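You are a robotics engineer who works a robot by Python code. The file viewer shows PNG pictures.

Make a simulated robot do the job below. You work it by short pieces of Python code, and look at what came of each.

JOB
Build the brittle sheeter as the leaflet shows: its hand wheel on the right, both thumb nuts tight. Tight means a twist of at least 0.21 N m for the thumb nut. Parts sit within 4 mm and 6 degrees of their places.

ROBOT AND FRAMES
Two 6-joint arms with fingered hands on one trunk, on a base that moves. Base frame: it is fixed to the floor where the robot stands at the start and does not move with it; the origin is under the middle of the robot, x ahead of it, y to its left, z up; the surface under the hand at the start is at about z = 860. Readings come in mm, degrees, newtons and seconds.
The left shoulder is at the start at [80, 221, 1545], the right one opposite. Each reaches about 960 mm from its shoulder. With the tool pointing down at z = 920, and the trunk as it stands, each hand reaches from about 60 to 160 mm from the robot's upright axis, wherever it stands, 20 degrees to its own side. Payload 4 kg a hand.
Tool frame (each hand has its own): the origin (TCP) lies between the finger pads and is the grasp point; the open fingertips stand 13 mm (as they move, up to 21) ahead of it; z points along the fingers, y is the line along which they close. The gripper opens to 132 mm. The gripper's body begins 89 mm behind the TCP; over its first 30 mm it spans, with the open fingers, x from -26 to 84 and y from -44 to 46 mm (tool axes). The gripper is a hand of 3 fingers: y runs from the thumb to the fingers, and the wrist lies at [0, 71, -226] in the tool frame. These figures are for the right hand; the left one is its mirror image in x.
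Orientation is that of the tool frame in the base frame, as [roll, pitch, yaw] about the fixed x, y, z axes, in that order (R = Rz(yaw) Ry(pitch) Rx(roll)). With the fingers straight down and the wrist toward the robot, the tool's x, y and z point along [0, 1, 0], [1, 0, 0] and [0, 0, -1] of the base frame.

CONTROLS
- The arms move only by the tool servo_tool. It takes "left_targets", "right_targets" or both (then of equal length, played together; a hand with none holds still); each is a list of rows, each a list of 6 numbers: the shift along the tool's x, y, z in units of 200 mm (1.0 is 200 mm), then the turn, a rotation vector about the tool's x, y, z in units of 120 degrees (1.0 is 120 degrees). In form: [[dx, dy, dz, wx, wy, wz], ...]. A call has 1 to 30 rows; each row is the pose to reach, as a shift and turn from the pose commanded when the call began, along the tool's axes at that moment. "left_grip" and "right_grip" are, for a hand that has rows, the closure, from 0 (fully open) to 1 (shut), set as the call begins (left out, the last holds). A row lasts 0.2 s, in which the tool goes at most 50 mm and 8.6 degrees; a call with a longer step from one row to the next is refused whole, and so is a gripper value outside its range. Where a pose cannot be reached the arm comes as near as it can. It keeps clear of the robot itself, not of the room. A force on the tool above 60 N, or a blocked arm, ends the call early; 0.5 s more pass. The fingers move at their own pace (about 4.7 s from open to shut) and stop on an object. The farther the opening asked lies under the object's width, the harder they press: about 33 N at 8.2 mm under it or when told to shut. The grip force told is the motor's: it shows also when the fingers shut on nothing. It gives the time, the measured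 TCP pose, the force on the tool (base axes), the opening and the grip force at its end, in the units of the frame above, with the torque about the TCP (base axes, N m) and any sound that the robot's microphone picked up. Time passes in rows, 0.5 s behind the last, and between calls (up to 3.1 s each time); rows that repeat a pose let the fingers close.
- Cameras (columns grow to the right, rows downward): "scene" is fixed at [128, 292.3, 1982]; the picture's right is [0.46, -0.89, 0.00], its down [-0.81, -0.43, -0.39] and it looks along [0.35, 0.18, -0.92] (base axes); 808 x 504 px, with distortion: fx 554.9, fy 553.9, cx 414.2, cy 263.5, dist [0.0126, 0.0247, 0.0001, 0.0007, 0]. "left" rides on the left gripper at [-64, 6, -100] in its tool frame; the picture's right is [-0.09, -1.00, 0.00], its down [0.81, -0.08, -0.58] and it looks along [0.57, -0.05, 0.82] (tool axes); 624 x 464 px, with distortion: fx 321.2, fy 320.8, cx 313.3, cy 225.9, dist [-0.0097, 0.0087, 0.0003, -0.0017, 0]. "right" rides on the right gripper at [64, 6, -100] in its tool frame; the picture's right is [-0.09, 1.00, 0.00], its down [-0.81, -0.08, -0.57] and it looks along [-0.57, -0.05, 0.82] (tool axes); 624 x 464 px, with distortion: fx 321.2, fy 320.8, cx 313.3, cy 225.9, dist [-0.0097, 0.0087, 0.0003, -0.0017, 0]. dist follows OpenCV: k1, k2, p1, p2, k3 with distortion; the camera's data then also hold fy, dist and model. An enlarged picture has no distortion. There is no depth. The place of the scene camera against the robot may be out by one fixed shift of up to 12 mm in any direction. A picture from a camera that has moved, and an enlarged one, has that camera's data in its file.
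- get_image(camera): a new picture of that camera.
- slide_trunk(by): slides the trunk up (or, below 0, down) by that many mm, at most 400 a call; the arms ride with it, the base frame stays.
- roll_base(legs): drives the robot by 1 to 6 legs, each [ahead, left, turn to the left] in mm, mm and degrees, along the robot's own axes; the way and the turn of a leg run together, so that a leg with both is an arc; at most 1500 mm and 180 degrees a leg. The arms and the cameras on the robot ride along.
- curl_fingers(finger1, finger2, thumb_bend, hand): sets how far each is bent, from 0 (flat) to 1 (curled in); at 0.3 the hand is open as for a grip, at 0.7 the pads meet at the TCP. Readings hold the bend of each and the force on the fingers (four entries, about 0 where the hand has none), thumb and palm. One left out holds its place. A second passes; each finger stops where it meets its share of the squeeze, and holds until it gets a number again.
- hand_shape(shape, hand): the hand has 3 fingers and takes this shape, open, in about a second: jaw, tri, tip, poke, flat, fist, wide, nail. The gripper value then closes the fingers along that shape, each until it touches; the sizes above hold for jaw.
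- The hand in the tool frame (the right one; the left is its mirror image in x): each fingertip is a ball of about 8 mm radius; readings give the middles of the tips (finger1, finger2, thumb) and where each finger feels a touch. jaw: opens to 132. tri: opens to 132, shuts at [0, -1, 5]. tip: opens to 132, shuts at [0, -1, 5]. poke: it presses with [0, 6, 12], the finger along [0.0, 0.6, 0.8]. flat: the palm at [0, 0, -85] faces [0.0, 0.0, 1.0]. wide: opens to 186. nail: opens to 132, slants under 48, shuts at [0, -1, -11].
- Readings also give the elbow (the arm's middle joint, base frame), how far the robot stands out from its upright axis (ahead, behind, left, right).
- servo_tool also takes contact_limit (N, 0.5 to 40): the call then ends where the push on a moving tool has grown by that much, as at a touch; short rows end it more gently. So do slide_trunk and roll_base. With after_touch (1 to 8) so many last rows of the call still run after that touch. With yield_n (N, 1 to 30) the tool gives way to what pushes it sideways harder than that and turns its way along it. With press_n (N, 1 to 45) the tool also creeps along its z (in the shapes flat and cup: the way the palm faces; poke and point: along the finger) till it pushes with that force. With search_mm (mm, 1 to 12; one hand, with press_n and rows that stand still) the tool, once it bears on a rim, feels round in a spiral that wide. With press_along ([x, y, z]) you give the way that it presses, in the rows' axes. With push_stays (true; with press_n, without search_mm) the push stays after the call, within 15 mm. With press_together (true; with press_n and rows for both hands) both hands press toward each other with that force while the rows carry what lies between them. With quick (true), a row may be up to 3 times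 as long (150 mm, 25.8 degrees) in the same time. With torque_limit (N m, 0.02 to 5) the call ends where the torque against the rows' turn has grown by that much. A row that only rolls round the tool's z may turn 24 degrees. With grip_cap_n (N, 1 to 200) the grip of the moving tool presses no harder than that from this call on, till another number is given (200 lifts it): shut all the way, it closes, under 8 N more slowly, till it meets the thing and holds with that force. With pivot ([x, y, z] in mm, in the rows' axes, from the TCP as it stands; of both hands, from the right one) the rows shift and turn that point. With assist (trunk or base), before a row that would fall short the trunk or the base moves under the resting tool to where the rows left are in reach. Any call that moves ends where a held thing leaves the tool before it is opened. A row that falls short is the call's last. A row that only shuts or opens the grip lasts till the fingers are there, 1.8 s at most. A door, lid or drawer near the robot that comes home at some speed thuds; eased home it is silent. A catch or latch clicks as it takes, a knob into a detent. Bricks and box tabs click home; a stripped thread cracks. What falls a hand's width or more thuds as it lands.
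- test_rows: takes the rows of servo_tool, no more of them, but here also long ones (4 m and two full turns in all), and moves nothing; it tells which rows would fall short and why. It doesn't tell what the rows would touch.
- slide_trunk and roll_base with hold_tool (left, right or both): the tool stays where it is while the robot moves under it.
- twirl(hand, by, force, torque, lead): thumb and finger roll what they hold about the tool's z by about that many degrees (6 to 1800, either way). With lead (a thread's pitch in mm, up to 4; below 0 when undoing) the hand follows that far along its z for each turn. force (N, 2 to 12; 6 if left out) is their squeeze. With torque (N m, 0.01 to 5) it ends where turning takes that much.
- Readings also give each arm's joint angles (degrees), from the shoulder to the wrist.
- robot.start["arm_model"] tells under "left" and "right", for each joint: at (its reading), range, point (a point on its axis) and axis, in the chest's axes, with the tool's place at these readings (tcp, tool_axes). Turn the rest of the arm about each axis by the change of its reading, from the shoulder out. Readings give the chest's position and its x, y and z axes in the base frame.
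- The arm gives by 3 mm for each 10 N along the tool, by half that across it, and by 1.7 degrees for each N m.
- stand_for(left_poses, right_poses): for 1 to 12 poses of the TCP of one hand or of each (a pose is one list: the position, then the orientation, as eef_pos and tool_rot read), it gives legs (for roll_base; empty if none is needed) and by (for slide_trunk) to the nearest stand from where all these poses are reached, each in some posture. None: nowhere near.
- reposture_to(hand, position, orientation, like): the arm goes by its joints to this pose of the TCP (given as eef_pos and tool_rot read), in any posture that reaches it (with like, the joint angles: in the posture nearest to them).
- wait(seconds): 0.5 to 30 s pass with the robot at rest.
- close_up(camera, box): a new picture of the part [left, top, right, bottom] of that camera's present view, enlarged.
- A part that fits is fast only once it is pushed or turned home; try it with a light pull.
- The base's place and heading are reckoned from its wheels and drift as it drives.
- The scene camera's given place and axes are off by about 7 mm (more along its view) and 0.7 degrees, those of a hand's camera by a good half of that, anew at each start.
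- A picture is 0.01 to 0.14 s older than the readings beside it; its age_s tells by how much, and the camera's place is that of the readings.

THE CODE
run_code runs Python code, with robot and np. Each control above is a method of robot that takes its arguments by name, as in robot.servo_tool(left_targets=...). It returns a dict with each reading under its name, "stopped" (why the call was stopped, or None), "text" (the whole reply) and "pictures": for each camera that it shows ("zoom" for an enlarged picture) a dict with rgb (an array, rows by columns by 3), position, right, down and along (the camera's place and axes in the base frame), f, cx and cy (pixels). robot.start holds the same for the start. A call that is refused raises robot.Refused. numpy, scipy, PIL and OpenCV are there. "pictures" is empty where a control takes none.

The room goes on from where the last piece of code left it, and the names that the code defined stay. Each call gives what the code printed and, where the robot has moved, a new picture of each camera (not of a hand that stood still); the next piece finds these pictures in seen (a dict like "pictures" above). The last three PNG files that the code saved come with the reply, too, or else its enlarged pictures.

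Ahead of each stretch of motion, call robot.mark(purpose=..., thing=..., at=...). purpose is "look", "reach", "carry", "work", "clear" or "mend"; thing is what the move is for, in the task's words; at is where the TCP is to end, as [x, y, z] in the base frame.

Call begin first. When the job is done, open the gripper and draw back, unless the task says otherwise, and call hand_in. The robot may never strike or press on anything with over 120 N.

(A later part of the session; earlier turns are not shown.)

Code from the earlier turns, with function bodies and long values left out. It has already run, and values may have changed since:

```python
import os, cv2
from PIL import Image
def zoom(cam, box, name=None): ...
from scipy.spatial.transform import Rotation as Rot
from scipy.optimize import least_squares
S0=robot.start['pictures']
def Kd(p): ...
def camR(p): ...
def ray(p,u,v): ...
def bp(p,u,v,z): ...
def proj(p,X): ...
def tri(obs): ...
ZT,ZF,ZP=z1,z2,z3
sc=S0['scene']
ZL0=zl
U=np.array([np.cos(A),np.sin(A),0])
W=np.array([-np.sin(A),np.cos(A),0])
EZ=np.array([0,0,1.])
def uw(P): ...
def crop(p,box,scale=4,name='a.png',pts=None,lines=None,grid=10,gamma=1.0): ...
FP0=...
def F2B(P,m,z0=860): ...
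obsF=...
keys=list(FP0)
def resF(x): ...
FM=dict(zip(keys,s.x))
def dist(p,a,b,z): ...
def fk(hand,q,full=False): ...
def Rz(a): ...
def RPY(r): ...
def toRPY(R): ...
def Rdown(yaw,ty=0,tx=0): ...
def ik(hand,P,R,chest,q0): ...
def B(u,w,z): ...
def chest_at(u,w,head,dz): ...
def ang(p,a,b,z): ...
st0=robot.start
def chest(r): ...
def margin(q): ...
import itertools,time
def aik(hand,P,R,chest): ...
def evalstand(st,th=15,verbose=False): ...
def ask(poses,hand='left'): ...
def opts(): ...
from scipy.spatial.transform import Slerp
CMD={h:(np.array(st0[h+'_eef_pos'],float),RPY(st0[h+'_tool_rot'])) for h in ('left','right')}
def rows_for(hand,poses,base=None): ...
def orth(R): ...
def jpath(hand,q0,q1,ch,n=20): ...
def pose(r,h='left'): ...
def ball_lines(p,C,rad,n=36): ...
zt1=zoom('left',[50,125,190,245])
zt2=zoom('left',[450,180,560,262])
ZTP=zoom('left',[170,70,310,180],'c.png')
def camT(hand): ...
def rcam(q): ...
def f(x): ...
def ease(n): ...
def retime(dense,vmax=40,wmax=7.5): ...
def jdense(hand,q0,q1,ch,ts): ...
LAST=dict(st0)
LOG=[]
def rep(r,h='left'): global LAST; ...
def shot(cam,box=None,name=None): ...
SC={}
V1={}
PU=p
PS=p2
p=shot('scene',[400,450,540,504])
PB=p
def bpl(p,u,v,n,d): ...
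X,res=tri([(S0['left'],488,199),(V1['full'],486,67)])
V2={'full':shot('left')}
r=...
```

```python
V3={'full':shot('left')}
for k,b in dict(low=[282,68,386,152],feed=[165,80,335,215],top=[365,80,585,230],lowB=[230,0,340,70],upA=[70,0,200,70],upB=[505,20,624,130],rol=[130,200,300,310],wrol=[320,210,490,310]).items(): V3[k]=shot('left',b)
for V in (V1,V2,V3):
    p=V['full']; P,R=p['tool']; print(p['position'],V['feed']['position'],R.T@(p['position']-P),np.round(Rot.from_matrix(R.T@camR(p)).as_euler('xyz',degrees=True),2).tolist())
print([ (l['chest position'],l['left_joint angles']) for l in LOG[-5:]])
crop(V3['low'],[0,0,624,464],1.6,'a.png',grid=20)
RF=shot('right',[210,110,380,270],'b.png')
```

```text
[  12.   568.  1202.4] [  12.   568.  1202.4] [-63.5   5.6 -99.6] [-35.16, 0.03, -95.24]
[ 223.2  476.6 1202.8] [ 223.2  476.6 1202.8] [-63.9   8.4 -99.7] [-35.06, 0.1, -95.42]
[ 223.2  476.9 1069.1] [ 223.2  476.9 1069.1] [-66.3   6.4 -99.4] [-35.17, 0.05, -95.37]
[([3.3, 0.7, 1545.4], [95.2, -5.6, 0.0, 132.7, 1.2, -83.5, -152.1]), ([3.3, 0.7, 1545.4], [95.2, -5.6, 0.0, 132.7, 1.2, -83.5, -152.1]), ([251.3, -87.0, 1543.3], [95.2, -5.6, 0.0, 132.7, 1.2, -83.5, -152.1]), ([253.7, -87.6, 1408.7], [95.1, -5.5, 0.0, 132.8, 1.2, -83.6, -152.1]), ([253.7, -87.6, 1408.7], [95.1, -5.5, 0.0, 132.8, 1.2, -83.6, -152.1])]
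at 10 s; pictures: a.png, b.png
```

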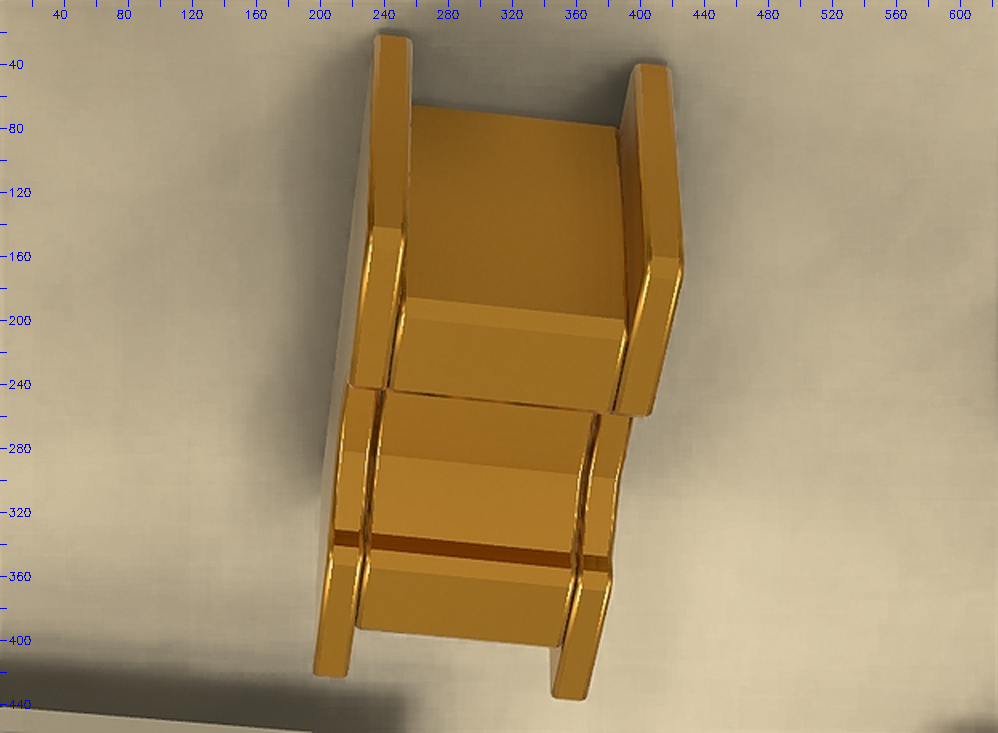

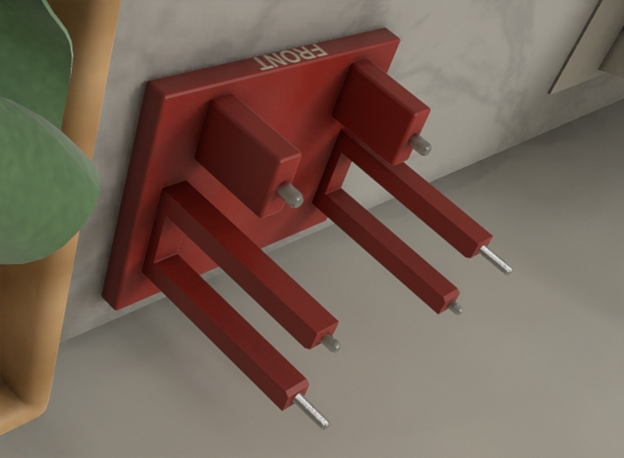

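```python
from scipy.ndimage import map_coordinates, gaussian_filter
MT=np.array([-64.3,6.2,-99.7]); MR=RPY([-35.12,0.06,-95.35])   # given mount of left camera
CAL=np.zeros(6)
def tcp_of(p):
    R=camR(p)@MR.T; return np.array(p['position'])-R@MT,R
def campose(p):
    if 'fix' in p: return p['fix']
    if p.get('cam')=='left':
        P,R=tcp_of(p); return P+R@(MT+CAL[:3]), R@Rot.from_rotvec(np.radians(CAL[3:])).as_matrix()@MR
    return np.array(p['position'],float),camR(p)
def cproj(p,Xc):
    K,d=Kd(p); x=Xc[:,:2]/np.maximum(Xc[:,2:3],1e-3)
    if d.any():
        r2=(x**2).sum(1,keepdims=True); xy=x[:,:1]*x[:,1:]
        x=x*(1+d[0]*r2+d[1]*r2**2)+np.hstack([2*d[2]*xy+d[3]*(r2+2*x[:,:1]**2),d[2]*(r2+2*x[:,1:]**2)+2*d[3]*xy])
    return x*[K[0,0],K[1,1]]+K[:2,2]
def proj(p,X):
    C,R=campose(p); return cproj(p,(np.atleast_2d(np.array(X,float))-C)@R)
def ray(p,u,v):
    K,d=Kd(p); x=cv2.undistortPoints(np.array([[[u,v]]],float),K,d)[0,0]
    r=campose(p)[1]@np.array([x[0],x[1],1.]); return r/np.linalg.norm(r)
def bpl(p,u,v,n,d):
    r=ray(p,u,v); o=campose(p)[0]; return o+r*(d-o@n)/(r@n)
def bp(p,u,v,z): return bpl(p,u,v,EZ,z)
def tri(obs):
    A=np.zeros((3,3));b=np.zeros(3)
    for p,u,v in obs:
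        r=ray(p,u,v);M=np.eye(3)-np.outer(r,r);A+=M;b+=M@campose(p)[0]
    X=np.linalg.solve(A,b); return X,np.array([np.linalg.norm(np.cross(X-campose(p)[0],ray(p,u,v))) for p,u,v in obs])
I3=np.eye(3)
# primitives: ('box',lo,hi,(rx,ry,rz)), ('cyl',axis,centre(3),lo,hi,r,ends), ('circ',axis,centre,r)
def edges_of(prims):
    E=[]  # A(3),B(3),n1(3),n2(3),r,kind
    for pr in prims:
        if pr[0]=='box':
            lo,hi=np.minimum(pr[1],pr[2]).astype(float),np.maximum(pr[1],pr[2]).astype(float)
            for k in range(3):
                i,j=(k+1)%3,(k+2)%3; r=pr[3][k]
                if r is None: continue
                for si in (-1,1):
                    for sj in (-1,1):
                        a=[0,0,0]; a[i]=(hi[i] if si>0 else lo[i])-si*r; a[j]=(hi[j] if sj>0 else lo[j])-sj*r; b=list(a)
                        m=min(1.5,.25*(hi[k]-lo[k])); a[k]=lo[k]+m; b[k]=hi[k]-m
                        E.append([*a,*b,*(si*I3[i]),*(sj*I3[j]),r,0])
        elif pr[0]=='cyl':
            _,k,c,lo,hi,r=pr[:6]; a=list(c); b=list(c); a[k]=lo+1; b[k]=hi-1
            for s in (1,-1): E.append([*a,*b,0,0,0,0,0,0,s*r,1])
        elif pr[0]=='circ':
            _,k,c,r=pr[:4]; i,j=(k+1)%3,(k+2)%3; n=16 if r<8 else 36
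            for t in np.arange(n)*2*np.pi/n:
                e=np.cos(t)*I3[i]+np.sin(t)*I3[j]; g=-np.sin(t)*I3[i]+np.cos(t)*I3[j]; m=np.array(c)+r*e
                E.append([*(m-.1*g),*(m+.1*g),0,0,0,0,0,0,0,2])
        elif pr[0]=='line': E.append([*pr[1],*pr[2],0,0,0,0,0,0,0,2])
    return np.array(E,float)
def epts(E,idx,t,C):
    e=E[idx]; X=e[:,:3]+(e[:,3:6]-e[:,:3])*t[:,None]; T=e[:,3:6]-e[:,:3]; T=T/np.linalg.norm(T,axis=1,keepdims=True)
    v=C-X; vp=v-(v*T).sum(1,keepdims=True)*T; D=np.linalg.norm(vp,axis=1,keepdims=True); m=np.cross(T,vp/D)
    sg=np.where(e[:,13]==0,np.sign((m*(e[:,6:9]+e[:,9:12])).sum(1)),1)[:,None]; r=e[:,12:13]
    sil=(e[:,13]>0)|(((v*e[:,6:9]).sum(1)>e[:,12])!=((v*e[:,9:12]).sum(1)>e[:,12]))
    k=np.clip(r/D,-.9,.9)
    return X+m*sg*r*np.sqrt(1-k*k)+vp/D*r*k,T,sil
def occluded(prims,X,C,sh=.6):
    d=C-X; occ=np.zeros(len(X),bool); d=np.where(np.abs(d)<1e-9,1e-9,d)
    for pr in prims:
        if pr[0]=='box':
            lo,hi=np.minimum(pr[1],pr[2])+sh,np.maximum(pr[1],pr[2])-sh
            t1,t2=(lo-X)/d,(hi-X)/d; a=np.minimum(t1,t2).max(1); b=np.maximum(t1,t2).min(1)
        elif pr[0]=='cyl':
            _,k,c,lo,hi,r=pr[:6]; ij=[(k+1)%3,(k+2)%3]; o=X[:,ij]-np.array(c,float)[ij]; dd=d[:,ij]
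            A_=(dd**2).sum(1); B_=(o*dd).sum(1); D=B_**2-A_*((o**2).sum(1)-(r-sh)**2); s=np.sqrt(np.maximum(D,0))
            t1,t2=(lo+sh-X[:,k])/d[:,k],(hi-sh-X[:,k])/d[:,k]
            a=np.maximum((-B_-s)/A_,np.minimum(t1,t2)); b=np.where(D>0,np.minimum((-B_+s)/A_,np.maximum(t1,t2)),-1)
        else: continue
        occ|=(b>np.maximum(a,0))&(a<1)
    return occ
def finger_occ(p,Xw,rad=11.5):
    if 'tips' not in p: return np.zeros(len(Xw),bool)
    P,R=tcp_of(p) if p['cam']=='left' else p['tool']; C,Rc=campose(p)
    if 'fix' in p:
        q={k:v for k,v in p.items() if k!='fix'}; C0,R0=campose(q); Xw=(Xw-C)@Rc@R0.T+C0; C=C0
    X=(Xw-P)@R; C=(C-P)@R; occ=np.zeros(len(X),bool); d=C-X
    for t in p['tips']:
        kn=t+[0,0,-42]; bs=np.array([t[0],np.sign(t[1])*36,-95])
        for q,r in [(t+(kn-t)*s,rad-2+3*s) for s in np.linspace(0,1,7)]+[(kn+(bs-kn)*s,rad+1) for s in np.linspace(0,1,7)]:
            s=np.clip(((q-X)*d).sum(1)/(d*d).sum(1),0,1); occ|=np.linalg.norm(X+s[:,None]*d-q,axis=1)<r
    return occ
def samples(p,objs,k,step=5):
    mod,(P,R)=objs[k]; C,Rc=campose(p); Co=R.T@(C-P); E=edges_of(mod['prims'])
    qa,qb=proj(p,E[:,:3]@R.T+P),proj(p,E[:,3:6]@R.T+P); n=np.clip((np.linalg.norm(qa-qb,axis=1)/step).astype(int),1,60)
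    idx=np.repeat(np.arange(len(E)),n); t=np.concatenate([(np.arange(m)+.5)/m for m in n])
    X,T,ok=epts(E,idx,t,Co); Xw=X@R.T+P
    if 'keep' in mod: ok&=mod['keep'](X)
    for j,(m2,(P2,R2)) in enumerate(objs): ok&=~occluded(m2['prims'],(Xw-P2)@R2,R2.T@(C-P2),.6 if j==k else -.5)
    ok&=~finger_occ(p,Xw); q=proj(p,Xw); h,w=p['rgb'].shape[:2]
    ok&=(q[:,0]>3)&(q[:,0]<w-4)&(q[:,1]>3)&(q[:,1]<h-4)&(((Xw-C)@Rc)[:,2]>10)
    if 'mask' in p: ok&=p['mask'](q)
    q2=proj(p,Xw+.05*T@R.T); tg=q2-q; tg/=np.linalg.norm(tg,axis=1,keepdims=True)+1e-12
    return idx[ok],t[ok],q[ok],tg[ok]
def measure(p,q,tg,rng,thr=1.2):
    if '_f' not in p: p['_f']=gaussian_filter(np.sqrt(p['rgb'].astype(np.float32)*255),(.7,.7,0))
    n=np.c_[-tg[:,1],tg[:,0]]; s=np.arange(-rng-1,rng+1.01,.5)
    pts=q[:,None,None,:]+s[None,:,None,None]*n[:,None,None,:]+np.array([-1.5,0,1.5])[None,None,:,None]*tg[:,None,None,:]
    v=np.stack([map_coordinates(p['_f'][...,c],[pts[...,1],pts[...,0]],order=1,mode='nearest').mean(2) for c in range(3)],-1)
    g=np.linalg.norm(v[:,2:]-v[:,:-2],axis=2); s=s[1:-1]
    pk=(g[:,1:-1]>=g[:,2:])&(g[:,1:-1]>=g[:,:-2]); sc_=np.where(pk,np.minimum(g[:,1:-1],25)*np.exp(-.5*(s[1:-1]/(.6*rng))**2),0)
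    i=sc_.argmax(1)+1; a=np.arange(len(q)); g0,g1,g2=g[a,i-1],g[a,i],g[a,i+1]
    off=s[i]+.5*np.clip(.5*(g0-g2)/(g0-2*g1+g2-1e-9),-1,1); w=np.clip((g1-thr)/8,0,1)*(sc_.max(1)>0)
    return q+off[:,None]*n,n,np.sqrt(w)
def fit(pics,build,x0,prior=None,rngs=(14,8,4,3),fs=.7,setcam=None,verbose=True):
    # build(x)-> list of (model,(P,R)); models with 'passive' only hide
    x=np.array(x0,float)
    for rng in rngs:
        if setcam: setcam(x)
        objs=build(x); M=[]
        for p in pics:
            for k in range(len(objs)):
                if objs[k][0].get('passive'): continue
                idx,t,q,tg=samples(p,objs,k)
                if len(idx): M.append((p,k,idx,t,*measure(p,q,tg,rng)))
        def res(x,raw=False):
            if setcam: setcam(x)
            objs=build(x); Es={}; out=[]
            for p,k,idx,t,qm,n,w in M:
                mod,(P,R)=objs[k]
                if k not in Es: Es[k]=mod['E'] if 'E' in mod else edges_of(mod['prims'])
                C,Rc=campose(p); X,_,_=epts(Es[k],idx,t,R.T@(C-P)); e=((cproj(p,(X@R.T+P-C)@Rc)-qm)*n).sum(1)
                c=max(fs,rng/5); out.append(e[w>.5] if raw else w*np.sign(e)*c*np.sqrt(np.log1p((e/c)**2))*.5)
            return np.concatenate(out+([prior(x)] if prior and not raw else []))
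        xs=x.copy(); s=least_squares(lambda d:res(xs+d-1),np.ones(len(x)),diff_step=1e-4,max_nfev=15); x=xs+s.x-1
    e=res(x,True); sd=np.sqrt(np.diag(np.linalg.pinv(s.jac.T@s.jac)))
    if verbose: print(f'fit n={len(e)} med={np.median(np.abs(e)):.2f} inl={np.mean(np.abs(e)<1):.2f}')
    return x,sd
def overlay(p,objs,name='a.png',scale=1.5,flip=False,box=None,gamma=.8):
    im=(255*(p['rgb']/255.)**gamma).astype(np.uint8); l=t=0
    if box: l,t,r,b=box; im=im[t:b,l:r]
    im=cv2.resize(im,None,fx=scale,fy=scale,interpolation=cv2.INTER_CUBIC).copy(); cols=[(0,255,255),(0,0,255),(255,0,255),(0,255,0)]
    for k in range(len(objs)):
        for q in samples(p,objs,k,7)[2]: cv2.circle(im,(int(round(((q[0]-l+.5)*scale-.5)*16)),int(round(((q[1]-t+.5)*scale-.5)*16))),14,cols[k%4],-1,cv2.LINE_AA,4)
    if flip: im=im[::-1,::-1]
    if name: Image.fromarray(im).save(name)
    return im
def mblock(H,L=21,Wo=11.7,Wi=8.7,Lb=15.25,top=True,bot=False):
    pr=[('box',[-L,s*Wi,0],[L,s*Wo,H],(.6,1.4,.6)) for s in (1,-1)]+[('box',[-Lb,-Wi-1.3,0],[Lb,Wi+1.3,H],(None,1.4,None))]
    return dict(prims=pr,keep=lambda X:~((np.abs(X[:,0])<9.5)&((top&(X[:,2]>H-3))|(bot&(X[:,2]<3))))&~((np.abs(X[:,0])<Lb+.3)&(np.abs(np.abs(X[:,1])-Wi)<1)))
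def PR(x): return np.array(x[:3]),RPY([x[4] if len(x)>4 else 0,x[5] if len(x)>5 else 0,x[3]])
p=V3['low']
obs=[((-21,-10.2,0),(246,22)),((-21,10.2,0),(408,40)),((-21,-10.2,1),(242,143)),((-21,10.2,1),(416,161)),((21,-10.2,1),(206,423)),((21,10.2,1),(356,438))]
def f(x):
    P,R=PR(x[:4]); return (proj(p,np.array([o[0] for o in obs])*[1,1,x[4]]@R.T+P)-np.array([o[1] for o in obs])).ravel()
s=least_squares(f,[335,540,865,29,26]); print(s.x,s.fun)
bld=lambda x:[(mblock(x[4],21,x[5],x[6],x[7]),PR(x[:4]))]
x,sd=fit([p],bld,np.r_[s.x,11.7,8.7,15.25],rngs=(6,4,3)); print(np.round(x,2).tolist(),np.round(sd,2).tolist()); overlay(p,bld(x),scale=1.3); xA=x
```

```text
[333.7 561.  858.1  29.   26. ] [ 0.2  0.1 -0.2 -0.   0.2 -0.5 -0.2 -0.   0.6  0.6 -0.6  0. ]
fit n=222 med=0.17 inl=0.89
[334.29, 561.31, 856.02, 28.78, 28.09, 11.8, 8.71, 15.56] [0.99, 0.75, 2.17, 0.12, 0.77, 0.1, 0.1, 0.12]
at 10 s; pictures: a.png
```

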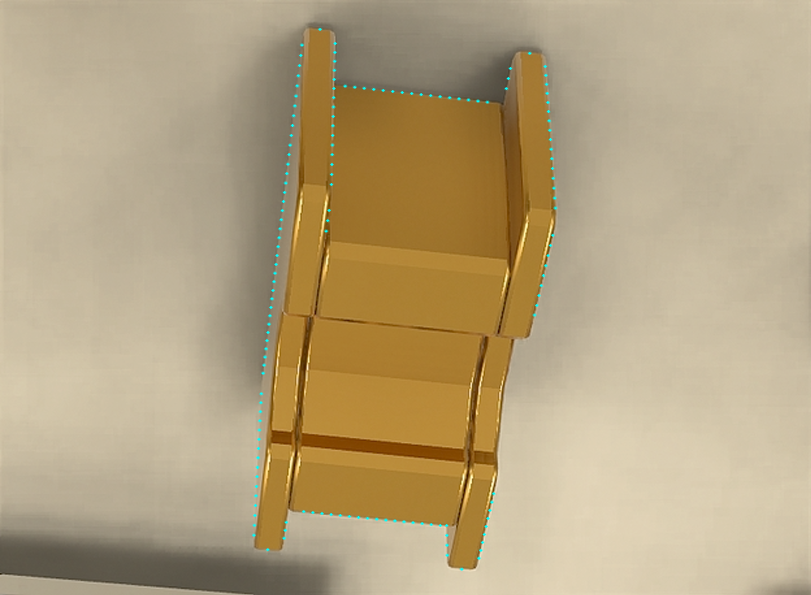

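```python
PO={'tFR':[(V3['full'],401,169),(V2['full'],384,79),(V1['full'],244,166),(SC['all'],316,280)],
'tFL':[(V3['full'],558,182),(V2['full'],508,89),(V1['full'],338,171),(SC['all'],119,289),(ZTP,465.5,226)],
'tBR':[(V3['full'],388,204),(V2['full'],375,115),(V1['full'],249,187),(SC['all'],317,218)],
'tBL':[(V2['full'],486,125),(V1['full'],335,190),(SC['all'],123,228),(ZTP,251,326.5)],
'fL':[(V3['full'],313,179),(V2['full'],314,90),(V1['full'],199,175),(SC['all'],421,243)],
'fR':[(V3['full'],193,170),(V2['full'],219,84),(SC['all'],569,236)],
'nL':[(V3['full'],420,119),(V2['full'],396,27),(V1['full'],235,135),(SC['all'],317,351)],
'nR':[(V3['full'],236,118),(V2['full'],260,27),(V1['full'],143,141),(SC['all'],507,323)]}
V0=dict(full=S0['left'],g=ZL0,top=ZTP)
def rv(w): return Rot.from_rotvec(np.radians(w)).as_matrix()
def setcams(c):
    CAL[:]=c[:6]; Rs=rv(c[9:12]); Rb=Rz(c[14]); o=np.array([330,560,0]); Rm=rv(c[3:6])@MR
    for p in SC.values():
        if '_R' not in p: p['_R']=camR(p)
        p['fix']=(p['position']+c[6:9],Rs@p['_R'])
    for V in (V0,V1,V2,V3):
        for p in V.values():
            if '_t' not in p: p['_t']=tcp_of(p)
            P,R=p['_t']; C=P+R@(MT+c[:3]); Rc=R@Rm
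            if V is V0 or V is V1: C=Rb@(C-o)+o+[c[12],c[13],0]; Rc=Rb@Rc
            p['fix']=(C,Rc)
tipsil=[(zt1,[-12,74,5],[(386,140),(380,112),(360,83),(325,59),(285,47)]),(zt1,[12,74,5],[(433,335),(426,305),(405,280),(375,265)]),(zt2,[0,-74.7,3.8],[(141,220),(148,180),(175,135),(220,105),(280,91)])]
def tipres(c,rad):
    out=[]; Rm=rv(c[3:6])@MR
    for p,t,qs in tipsil:
        for u,v in qs:
            d=Rm@np.array([(u-p['cx'])/p['f'],(v-p['cy'])/p['f'],1]); d/=np.linalg.norm(d)
            out.append(np.linalg.norm(np.cross(np.array(t)-MT-c[:3],d))-rad)
    return np.array(out)
csd=np.array([3,3,3,.4,.4,.4,9,9,12,.7,.7,.7,6,6,.5])
def f(x):
    setcams(x[:15]); X=x[16:].reshape(-1,3)
    return np.r_[np.concatenate([proj(p,X[i])[0]-[u,v] for i,k in enumerate(PO) for p,u,v in PO[k]])/.6,x[:15]/csd,tipres(x,x[15])/.8,(x[15]-8.3)/.6]
s=least_squares(f,np.r_[np.zeros(15),8,np.concatenate([bp(*PO[k][0],870) for k in PO])]); xb=s.x
print(np.round(xb[:16],2).tolist(),np.round(np.sqrt(np.diag(np.linalg.inv(s.jac.T@s.jac)))[:16],2).tolist(),np.abs(s.fun).max()); print(tipres(xb,xb[15]))
HP=dict(zip(PO,xb[16:].reshape(-1,3))); print(HP)
print([np.linalg.norm(HP[a]-HP[b]) for a,b in (('tFR','tFL'),('tBR','tBL'),('tFR','tBR'),('fL','fR'))])
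```

```text
[-2.31, 1.12, -2.73, 0.5, 1.02, 0.68, -2.81, 17.49, -14.64, 0.4, -0.03, -0.65, -1.54, 0.38, 0.15, 8.41] [0.62, 0.5, 1.03, 0.09, 0.11, 0.18, 7.25, 6.71, 4.75, 0.36, 0.37, 0.22, 0.92, 0.7, 0.24, 0.5] 4.002467772361342
[-0.   0.  -0.1 -0.3 -0.3 -0.4  0.1  0.4  0.5  0.8  0.4  0.  -0.3 -0.5]
{'tFR': array([342.6, 637.4, 882.4]), 'tFL': array([275.5, 752.5, 886.2]), 'tBR': array([381. , 659.6, 883.9]), 'tBL': array([312.8, 772.5, 889. ]), 'fL': array([399.6, 587.4, 877. ]), 'fR': array([451.4, 497.2, 876.7]), 'nL': array([299.6, 610.8, 882.4]), 'nR': array([376.1, 506.9, 877. ])}
[np.float64(133.28714078745273), np.float64(132.04918331599555), np.float64(44.37679781755183), np.float64(104.00975977036029)]
at 10 s; pictures: none, as the robot has not moved
```

```python
def viewset(p):
    for V in (V0,V1,V2,V3,SC):
        if any(p is q for q in V.values()): return V
def bestpic(V,X,m=25):
    best=None
    for q in V.values():
        u,v=proj(q,X)[0]; h,w=q['rgb'].shape[:2]
        if m<u<w-m and m<v<h-m and (best is None or q['f']>best['f']): best=q
    return best
def fithole(p,X0,r):
    b=lambda x:[(dict(prims=[('circ',2,[0,0,0],x[2])]),(np.array([x[0],x[1],X0[2]]),I3))]
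    q={k:v for k,v in p.items() if k!='tips'}; px=p['f']/np.linalg.norm(X0-campose(p)[0])
    x,sd=fit([q],b,[X0[0],X0[1],r],prior=lambda x:np.array([(x[2]-r)/.05]),rngs=(max(3,2*px),max(2,px),2),verbose=False)
    return proj(p,[x[0],x[1],X0[2]])[0],b(x),q
setcams(xb[:15]); PO2={}; tiles=[]
for k in PO:
    PO2[k]=[]
    for p,u,v in PO[k]:
        X0=bp(p,u,v,HP[k][2]); q=bestpic(viewset(p),X0)
        c,ob,q2=fithole(q,X0,dict(t=3.7,f=4.9,n=3.3)[k[0]]); PO2[k].append((q,*c))
        l,t=max(0,int(c[0])-28),max(0,int(c[1])-28); im=overlay(q2,ob,None,2,box=[l,t,l+56,t+56]); tiles.append(cv2.resize(im,(112,112)))
while len(tiles)%8: tiles.append(np.zeros((112,112,3),np.uint8))
Image.fromarray(np.vstack([np.hstack(tiles[i:i+8]) for i in range(0,len(tiles),8)])).save('a.png')
```

```text
at 10 s; pictures: a.png
```

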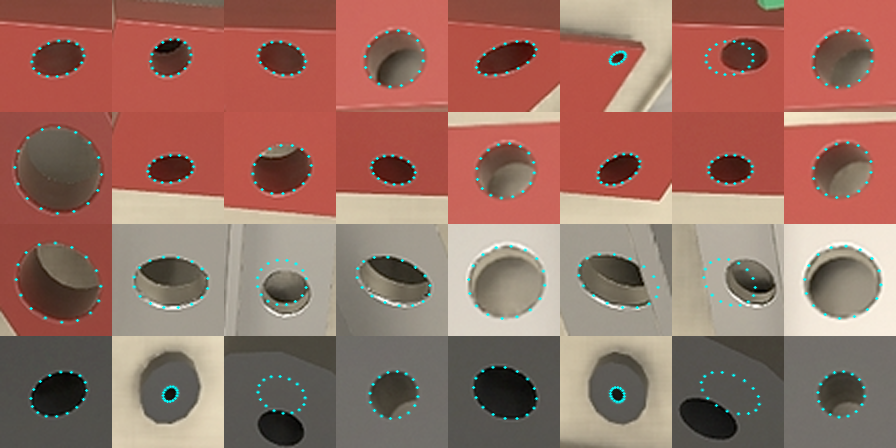

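```python
flat=[(k,i) for k in PO2 for i in range(len(PO2[k]))]
for j,(du,dv) in {6:(7.5,-2),18:(3,5),21:(-3,-1.5),22:(10.5,.5),26:(-1,16.5),30:(-11,12.5)}.items():
    k,i=flat[j]; q,u,v=PO2[k][i]
    c=(u+du,v+dv) if j==21 else fithole(q,bp(q,u+du,v+dv,HP[k][2]),dict(t=3.7,f=4.9,n=3.3)[k[0]])[0]
    print(np.array(c)-[u+du,v+dv],end=' '); PO2[k][i]=(q,*c)
def f(x):
    setcams(x[:15]); X=x[16:].reshape(-1,3)
    return np.r_[np.concatenate([(proj(p,X[i])[0]-[u,v])/max(.4,p['f']*(.0008 if p['cam']=='left' else .0002)) for i,k in enumerate(PO2) for p,u,v in PO2[k]]),x[:15]/csd,tipres(x,x[15])/.8,(x[15]-8.3)/.6,
      (X[:4,2]-X[:4,2].mean())/.2,(X[4,2]-X[5,2])/.3,(X[6,2]-X[7,2])/.3]
s=least_squares(f,xb); xb=s.x
print(np.round(xb[:16],2).tolist(),np.round(np.sqrt(np.diag(np.linalg.inv(s.jac.T@s.jac)))[:16],2).tolist(),np.abs(s.fun).max(),np.sqrt(np.mean(s.fun[:64]**2))); print(tipres(xb,xb[15]))
HP=dict(zip(PO,xb[16:].reshape(-1,3))); print(HP)
print([np.linalg.norm(HP[a]-HP[b]) for a,b in (('tFR','tFL'),('tBR','tBL'),('tFR','tBR'),('fL','fR'))]); setcams(xb[:15])
```

```text
[-0.1  0.6] [-0.9 -0.1] [0. 0.] [ 0.2 -0.5] [0.7 0.1] [-0.1  0.4] [-1.05, -0.14, -2.69, 0.04, 0.46, 0.48, 2.09, 14.79, -9.78, 0.48, 0.35, -0.85, -2.87, 2.12, -0.1, 8.68] [0.56, 0.46, 0.98, 0.05, 0.07, 0.14, 6.43, 5.33, 3.68, 0.28, 0.32, 0.16, 0.56, 0.54, 0.12, 0.49] 1.6429929776795011 0.5893793683571847
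[ 0.4  0.2 -0.1 -0.6 -0.9  0.1  0.4  0.4  0.2  0.3  0.2  0.1 -0.  -0.1]
{'tFR': array([342.8, 637.6, 879.1]), 'tFL': array([276. , 755.6, 879.2]), 'tBR': array([381.8, 659.6, 879. ]), 'tBL': array([315.2, 777.6, 879.1]), 'fL': array([399.9, 586.9, 874.6]), 'fR': array([451. , 496.2, 874.5]), 'nL': array([300. , 611.4, 879.4]), 'nR': array([374.7, 505.2, 879.3])}
[np.float64(135.62861270973914), np.float64(135.54485471595166), np.float64(44.82999421931754), np.float64(104.1335434360917)]
at 10 s; pictures: none, as the robot has not moved
```

```python
a_=SC['all']
BL=dict(lowA=((407,335),29,'l'),lowB=((455,424),-49,'l'),upA=((581,403),-60,'u'),upB=((189,406),-6,'u'),grA=((636,216),-7,'g'),grB=((74,363),-47,'g'))
HH=dict(l=27,u=24,g=50)
def mb(t,d): return mblock(d['lug'.index(t)],*d[3:7],top=t!='u',bot=t!='l')
d0=[27,24,50,20.5,11.5,8.5,15.2]; zt=867.
BP={}
def views_of(X,m=30): 
    out=[]
    for V in (SC,V0,V1,V2,V3):
        q=bestpic(V,X,m)
        if q is not None and q['f']>600: out.append(q)
    return out
for k,(q,y,t) in BL.items():
    X=bp(a_,*q,zt+HH[t]); pics=views_of(X-[0,0,HH[t]/2])
    b=lambda x:[(mb(t,[x[4]]*3+d0[3:]),PR(x[:4]))]
    x,sd=fit(pics[:1],b,[X[0],X[1],zt,y,HH[t]],prior=lambda x:np.array([(x[2]-zt)/.1,(x[4]-HH[t])/2]),rngs=(8,4),verbose=False)
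    x,sd=fit(pics,b,x,rngs=(14,8,4,3)); BP[k]=(x,pics); print(k,len(pics),x)
```

```text
fit n=421 med=0.47 inl=0.81
lowA 3 [332.2 559.5 863.1  28.3  27.8]
fit n=299 med=0.31 inl=0.82
lowB 3 [295.7 501.5 866.4 -48.8  26.8]
fit n=380 med=0.36 inl=0.68
upA 3 [346.2 433.8 863.4 -60.7  27.3]
fit n=355 med=0.33 inl=0.89
upB 3 [226.7 663.3 864.7  -8.   27. ]
fit n=102 med=0.23 inl=0.97
grA 1 [468.1 454.1 879.6  -7.8  52.6]
fit n=284 med=0.47 inl=0.75
grB 3 [215.4 739.2 862.9 -47.3  54.7]
at 10 s; pictures: none, as the robot has not moved
```

```python
names=list(BL)
BP['grA']=(np.r_[bp(a_,636,216,864+54)[:2],864,-7.8,54],BP['grA'][1])
allp=[]
for k in names:
    for p in BP[k][1]:
        if not any(p is q for q in allp): allp.append(p)
allp+= [V2['full'],V3['lowB'],V3['upA']]
def bld(x):
    d=x[16:23]; return [(mb(BL[k][2],d),PR([x[24+3*i],x[25+3*i],x[23],x[26+3*i]])) for i,k in enumerate(names)]
def holes(x):
    out=[]
    for k in PO2:
        X,_=tri(PO2[k]); out+=[(proj(p,X)[0]-[u,v])/max(.4,p['f']*(.0005 if p['cam']=='left' else .00015)) for p,u,v in PO2[k]]
    return np.concatenate(out)
pri=lambda x:np.r_[x[:15]/csd,tipres(x,x[15])/.6,(x[15]-8.3)/.6,holes(x)]
x0=np.r_[xb[:16],27,27,54,d0[3:],864,np.concatenate([BP[k][0][[0,1,3]] for k in names])]
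t=time.time(); xj,sd=fit(allp,bld,x0,prior=pri,rngs=(6,3),setcam=lambda x:setcams(x[:15])); print(time.time()-t)
print(np.round(xj[:16],2).tolist()); print(np.round(sd[:16],2).tolist()); print(np.round(xj[16:24],2).tolist(),np.round(sd[16:24],2).tolist()); print(xj[24:].reshape(-1,3))
setcams(xj[:15]); ob=bld(xj); HP={k:tri(PO2[k])[0] for k in PO2}; print(HP,[np.linalg.norm(HP[a]-HP[b]) for a,b in (('tFR','tFL'),('tBR','tBL'),('tFR','tBR'),('fL','fR'))])
Image.fromarray(np.vstack([np.hstack([overlay(V1['low'],ob,None,1,True),overlay(V1['b'],ob,None,1,True)]),np.hstack([overlay(V0['g'],ob,None,1,True),overlay(V3['upB'],ob,None,1,True)])])).save('a.png')
```

```text
fit n=2911 med=0.35 inl=0.84
9.506708145141602
[-0.9, -0.39, -1.53, 0.01, 0.44, 0.34, 3.9, 17.6, -13.53, 0.38, 0.39, -0.75, -3.15, 1.38, -0.18, 9.29]
[0.37, 0.33, 0.78, 0.03, 0.04, 0.09, 2.66, 2.08, 1.69, 0.11, 0.12, 0.1, 0.29, 0.34, 0.03, 0.42]
[26.71, 27.3, 52.2, 20.78, 11.57, 8.5, 15.3, 863.16] [0.1, 0.09, 0.22, 0.03, 0.02, 0.03, 0.03, 0.67]
[[332.  559.7  28.5]
 [296.5 502.5 -49.2]
 [346.2 434.1 -60.6]
 [227.  663.3  -7.7]
 [472.7 457.2  -7.6]
 [215.  738.8 -47.3]]
{'tFR': array([342.6, 637.6, 878.3]), 'tFL': array([275.7, 754.9, 878.7]), 'tBR': array([381.6, 659.7, 878.1]), 'tBL': array([314.7, 777. , 878.5]), 'fL': array([399.5, 587. , 874.3]), 'fR': array([450.7, 496.8, 874.1]), 'nL': array([300.1, 611.3, 878.8]), 'nR': array([374.8, 505.5, 878.4])} [np.float64(135.06606554014425), np.float64(135.02919016477458), np.float64(44.82937541971459), np.float64(103.75367470305345)]
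at 10 s; pictures: a.png
```

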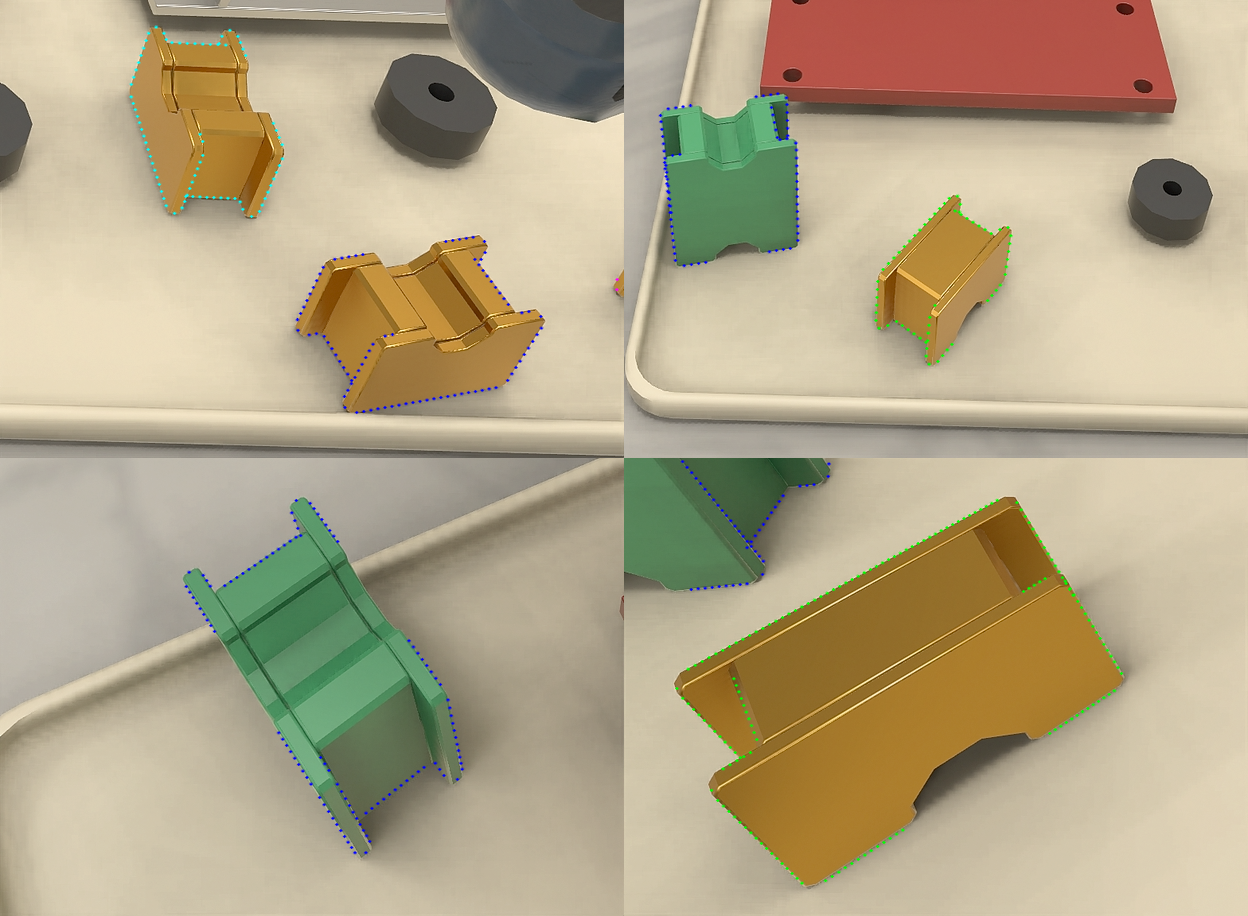

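```python
DB=xj[16:23].copy(); ZTR=xj[23]; BPOS={k:xj[24+3*i:27+3*i].copy() for i,k in enumerate(names)}
# frame object axes: X = back (b), Y = left (-a), Z up
def mframe(m):
    pr=[('box',[m['bf'],-m['La'],0],[m['bb'],m['La'],m['hb']],(2,2,2))]
    for sy in (1,-1):
        y=sy*m['pa']
        for sx in (1,-1):
            pr.append(('box',[sx*m['pi'],y-m['pw'],m['hb']],[sx*m['po'],y+m['pw'],m['Hc']],(None,None,.4)))
            pr.append(('box',[sx*m['pt'],y-m['pw'],m['Hc']-2],[sx*m['po'],y+m['pw'],m['H']],(.4,.4,None)))
            pr.append(('line',[sx*m['pi'],y-m['pw']+1,m['Hc']],[sx*m['pi'],y+m['pw']-1,m['Hc']]))
            stud=sx*sy<0; h=m['Hs'] if stud else m['Hp']
            pr.append(('cyl',2,[sx*m['sb'],y,0],m['H'],h-2,m['rs'] if stud else m['rp'])); pr.append(('circ',2,[sx*m['sb'],y,h],m['rt']))
        pr.append(('box',[-m['pi']-1,y-m['pw'],m['hb']],[m['pi']+1,y+m['pw'],m['hs']],(.4,None,None)))
        pr.append(('box',[m['q0'],sy*m['qa']-m['qw'],m['hb']],[m['q1'],sy*m['qa']+m['qw'],m['Hq']],(2,2,2)))
        pr.append(('cyl',2,[m['qb'],sy*m['qa'],0],m['Hq'],m['Hqp']-3,m['rq'])); pr.append(('circ',2,[m['qb'],sy*m['qa'],m['Hqp']],m['rqt']))
    return dict(prims=pr,keep=lambda X:np.abs(X[:,2]-m['Hc']+1.8)>.5)
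FM2={k:float(v) for k,v in FM.items() if k not in('cx','cy','yaw')}; FM2={k:v*.98 for k,v in FM2.items()}; FM2.update(rs=3,rp=3,rt=2,rq=4,rqt=2.8)
SC['ZF']=dict(ZF,cam='scene'); setcams(xj[:15])
def resF(x):
    m=dict(zip(keys,x)); P=np.array([eval(e,{},m) for e,_,_ in obsF],float)
    return (proj(SC['ZF'],F2B(P,m))-np.array([(u,v) for _,u,v in obsF])).ravel()
s=least_squares(resF,[FP0[k] for k in keys]); FM=dict(zip(keys,s.x)); print({k:round(float(v),1) for k,v in FM.items()})
FM2.update({k:float(v) for k,v in FM.items() if k in FM2})
obsR=[('pa,sb,Hs',327,426),('pa,-sb,Hp',338,349),('-pa,-sb,Hs',510,272),('-pa,sb,Hp',460,312),('qa,qb,Hqp',298,202),('-qa,qb,Hqp',428,151),('La,bf,0',147,81),('-La,bf,0',386,27),('La,bb,0',103,298)]
Xs=F2B(np.array([eval(e,{},FM) for e,_,_ in obsR],float),FM); RF['_R']=camR(RF)
def setR(c): RF['fix']=(RF['position']+c[:3],rv(c[3:6])@RF['_R'])
def f(c): setR(c); return np.r_[(proj(RF,Xs)-[o[1:] for o in obsR]).ravel(),c[3:]/.5]
s=least_squares(f,np.zeros(6)); print(s.x,s.fun)
fk_=list(FM2)
bld=lambda x:[(mframe(dict(zip(fk_,x[9:]))),PR([x[0],x[1],860,x[2]]))]
x0=np.r_[FM['cx'],FM['cy'],FM['yaw'],s.x,[FM2[k] for k in fk_]]
xf,sd=fit([SC['frame'],RF],bld,x0,prior=lambda x:np.r_[(x[9:]-x0[9:])/1.5,x[6:9]/.5],rngs=(4,3,2),setcam=lambda x:setR(x[3:9]))
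FM2=dict(zip(fk_,map(float,xf[9:]))); print(xf[:9],{k:round(v,2) for k,v in FM2.items()})
overlay(SC['frame'],bld(xf),'a.png',1.6,box=[120,30,680,490]); overlay(RF,bld(xf),'b.png',1.8,True,box=[80,10,540,450]);
```

```text
{'cx': 962.3, 'cy': 253.3, 'yaw': 24.7, 'La': 87.2, 'bf': -84.8, 'bb': 52.8, 'hb': 12.4, 'pa': 67.9, 'pw': 7.8, 'po': 28.6, 'pi': 15.4, 'pt': 17.8, 'H': 122.6, 'Hc': 120.3, 'Hs': 144.4, 'Hp': 131.7, 'sb': 22.4, 'hs': 19.6, 'qa': 51.9, 'qw': 7.6, 'q0': -77.5, 'q1': -42.8, 'Hq': 61.9, 'qb': -60.1, 'Hqp': 74.2}
[ -2.9  10.8 -10.7  -0.3   0.1   0.2] [ 0.   0.2 -0.4  0.  -0.1 -0.5  0.9  0.1  0.8  0.4 -0.4 -0.2  0.1  0.3 -0.4  0.2 -0.5 -0.8 -0.6  0.2  0.5]
fit n=1436 med=0.22 inl=0.93
[961.4 253.2  24.6  -5.4  11.  -10.4  -0.3  -0.2   0.1] {'La': 87.67, 'bf': -84.91, 'bb': 54.12, 'hb': 13.55, 'pa': 67.84, 'pw': 7.84, 'po': 28.75, 'pi': 16.04, 'pt': 17.5, 'H': 123.88, 'Hc': 120.95, 'Hs': 145.16, 'Hp': 132.3, 'sb': 22.44, 'hs': 20.27, 'qa': 51.9, 'qw': 7.91, 'q0': -77.75, 'q1': -42.09, 'Hq': 63.61, 'qb': -59.83, 'Hqp': 75.33, 'rs': 2.67, 'rp': 2.82, 'rt': 2.31, 'rq': 3.87, 'rqt': 2.77}
at 10 s; pictures: a.png, b.png
```

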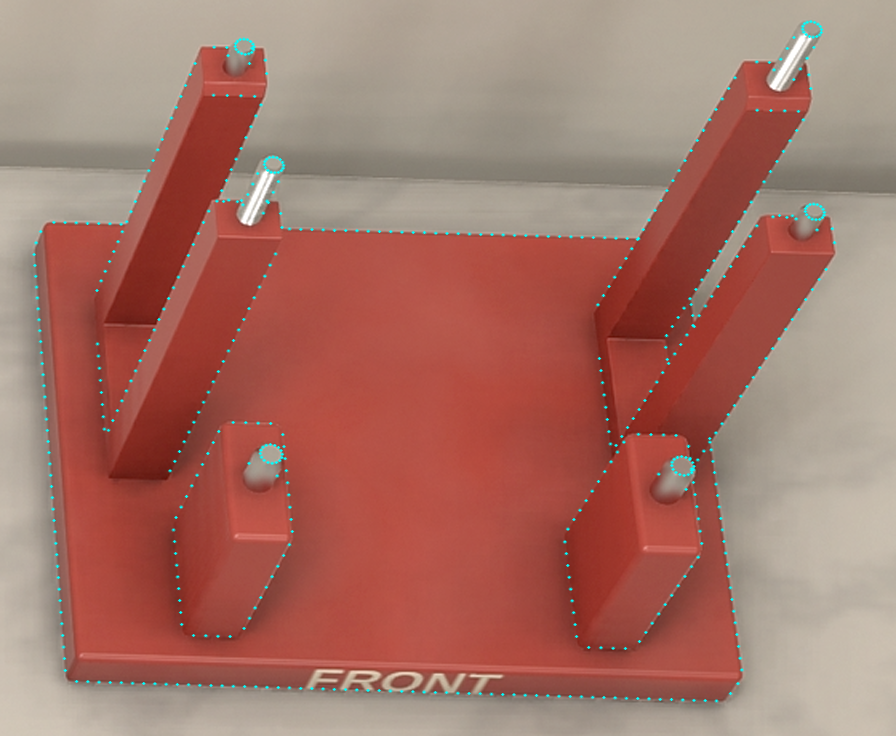

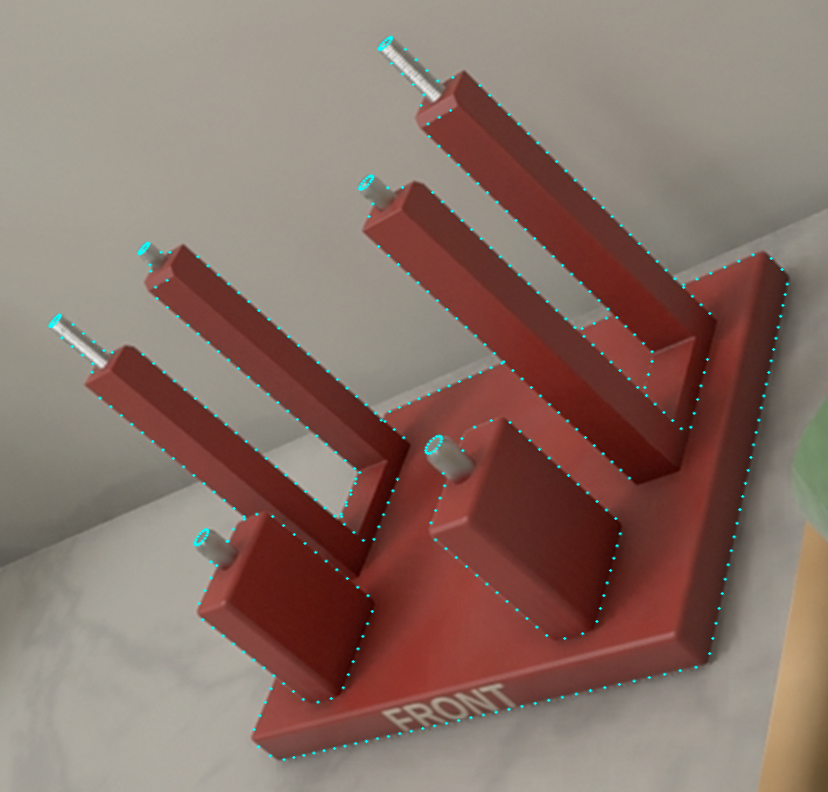

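```python
FR=PR([xf[0],xf[1],860,xf[2]]); MF=mframe(FM2); MF['E']=edges_of(MF['prims'])
MB={t:mb(t,DB) for t in 'lug'}
for m in MB.values(): m['E']=edges_of(m['prims'])
CMD['left']=tcp_of(V3['full']); CMD['right']=pose(LAST,'right')
CH=(np.array([252.5,-87.3,1409.]),Rz(3.9))
print(aik('left',*CMD['left'],CH),LAST['left_joint angles'])
def now():
    global NOW
    NOW=shot('left'); return tcp_of(NOW)
def rep(r,h='left'):
    global LAST
    LAST={**LAST,**{k:v for k,v in r.items() if k!='pictures'}}; LOG.append(LAST)
    P,R=now(); e=np.degrees(Rot.from_matrix(R@CMD[h][1].T).as_rotvec())
    print(f"t={LAST['clock']} stop={r.get('stopped')} P={P} rpy={toRPY(R)} dP={P-CMD[h][0]} dR={np.round(e,2).tolist()} F={LAST[h+'_ft_force']} M={LAST[h+'_moment']} open={LAST[h+'_opening']} gf={LAST[h+'_grip_force']} q={LAST[h+'_joint angles']} chz={LAST['chest position'][2]}")
    known=set(st0)|{'pictures'}
    for k in r:
        if k not in known and 'joints allow' not in k and not k.startswith('right'): print('   ',k,':',r[k])
    for l in r['text'].split('\n'):
        if ':' not in l or l.split(':')[0] not in r: print('   >',l)
    return r
def line(a,b,n=20):
    sl=Slerp([0,1],Rot.from_matrix([a[1],b[1]])); return [(a[0]*(1-t)+b[0]*t,sl(t).as_matrix()) for t in np.linspace(0,1,n+1)]
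def play(poses,grip=None,**kw):
    if grip is not None: kw['left_grip']=float(grip)
    r=robot.servo_tool(left_targets=rows_for('left',poses),**kw); CMD['left']=poses[-1]; rep(r)
    if r['stopped'] or 'press_n' in kw or 'yield_n' in kw: CMD['left']=tcp_of(NOW)
    return r
def nline(b,n,a=None):
    a=a or CMD['left']; sl=Slerp([0,1],Rot.from_matrix([a[1],b[1]])); return [(a[0]*(1-t)+b[0]*t,sl(min(t,1)).as_matrix()) for t in ease(n)]
def grasp_pose(k,h,ty=0,add=0,tipz=9.5,dx=0):
    x,y,yaw=BPOS[k]; R=Rdown(yaw+add,ty); return np.array([x,y,ZTR+h])+Rz(yaw+add)@[dx,0,0]-R@[0,-.5,tipz],R
for ty in (15,20): print(aik('left',FR[0]+FR[1]@[0,-68,185],Rdown(24.6,ty),CH),aik('left',FR[0]+FR[1]@[0,-68,48],Rdown(24.6,ty),CH))
G=grasp_pose('lowA',16.3,15)
robot.mark(purpose='reach',thing='first lower bearing block',at=G[0].tolist())
r=play(nline((G[0]+[0,0,4],G[1]),16),grip=0.69); print(r['left_fingertips'])
```

```text
[  94.4   -5.     0.   132.9    0.6  -84.3 -151.5] [95.1, -5.5, 0.0, 132.8, 1.2, -83.6, -152.1]
[  -6.7   50.8    0.    56.   -44.5 -109.3  -71.6] [ -6.7  51.7   0.   31.5 -41.5 -91.8 -55.2]
[  -7.5   47.2    0.    62.   -46.5 -107.9  -70.1] [ -7.5  46.1   0.   41.2 -43.7 -92.3 -54.3]
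t=14.1 stop=None P=[330.2 558.5 890.4] rpy=[179.6 -15.1  28.7] dP=[ 0.1  0.4 -2.3] dR=[-0.3, -0.28, 0.05] F=[-0.4, -0.1, -0.2] M=[0.0, 0.0, 0.03] open=40.0 gf=0.0 q=[87.1, -6.3, 0.0, 115.5, -7.3, -67.8, -146.6] chz=1408.8
[[-11.8, 28.0, 5.1], [12.4, 28.0, 5.3], [0.2, -30.3, 4.3]]
at 14 s; pictures: scene, left
```

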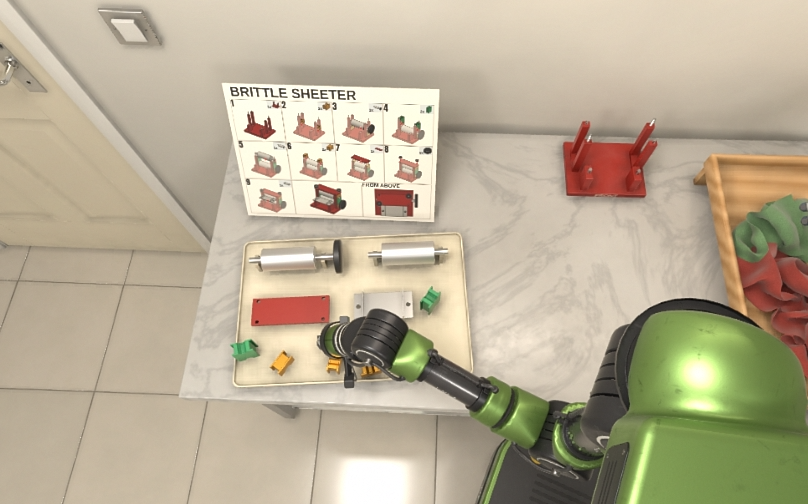

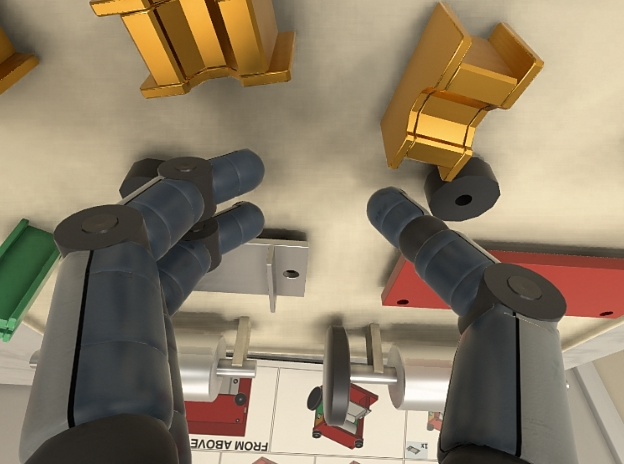

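```python
print(r['text'])
V4={'full':shot('left'),'A':shot('left',[365,0,560,190]),'B':shot('left',[80,0,310,110]),'t':shot('left',[150,130,510,300])}
ob=[(MB[BL[k][2]],PR([*BPOS[k][:2],ZTR,BPOS[k][2]])) for k in names]
overlay(V4['full'],ob,'a.png',1.5,True)
p=shot('scene',[295,310,425,395],'b.png')
print({k:proj(V4['full'],HP[k]) for k in HP})
```

```text
clock: 14.1
left_eef_pos: [329.9, 558.5, 891.0]
left_tool_rot: [179.6, -15.1, 28.6]
left_ft_force: [-0.4, -0.1, -0.2]
left_moment: [0.0, 0.0, 0.03]
left_opening: 40.0
left_grip_force: 0.0
left_shape: jaw
left_bend: [0.58, 0.58, 0.58]
left_finger forces: [0.0, 0.1, 0.0, 0.0, 0.1, 0.0]
left_fingertips: [[-11.8, 28.0, 5.1], [12.4, 28.0, 5.3], [0.2, -30.3, 4.3]]
left_joint angles: [87.1, -6.3, 0.0, 115.5, -7.3, -67.8, -146.6]
left_elbow: [315.4, 131.3, 1030.5]
right_eef_pos: [860.4, -96.1, 1092.9]
right_tool_rot: [132.2, 24.9, -145.9]
right_ft_force: [0.4, 0.1, -0.3]
right_moment: [-0.05, -0.02, -0.01]
right_opening: 132.1
right_grip_force: 0.0
right_shape: jaw
right_bend: [0.3, 0.3, 0.3]
right_finger forces: [0.0, 0.0, 0.1, 0.0, 0.0, 0.1]
right_fingertips: [[12.3, 73.3, 5.0], [-12.0, 74.2, 4.7], [-0.1, -74.5, 3.6]]
right_joint angles: [-2.7, 29.6, 0.0, 97.7, 19.2, -107.3, -110.2]
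right_elbow: [561.4, -276.7, 1104.1]
left joints allow a turn about the tool's z of: [20.0, -70.0]
trunk travel left (down, up): [-662.0, 178.0]
robot x, y, heading: [251.4, -90.5, 4.1]
stands out: [668.0, 290.0, 703.0, 295.0]
chest position: [253.4, -87.7, 1408.8]
chest axes: [[0.9976, 0.0692, -0.0018], [-0.0692, 0.9976, -0.0007], [0.0018, 0.0009, 1.0]]
{'tFR': array([[426.4, 265.2]]), 'tFL': array([[673.2, 280.9]]), 'tBR': array([[402.3, 302.7]]), 'tBL': array([[607.5, 315. ]]), 'fL': array([[289.6, 274.3]]), 'fR': array([[108.7, 263.3]]), 'nL': array([[463.8, 199.6]]), 'nR': array([[151.1, 199.2]])}
at 14 s; pictures: a.png, b.png
```

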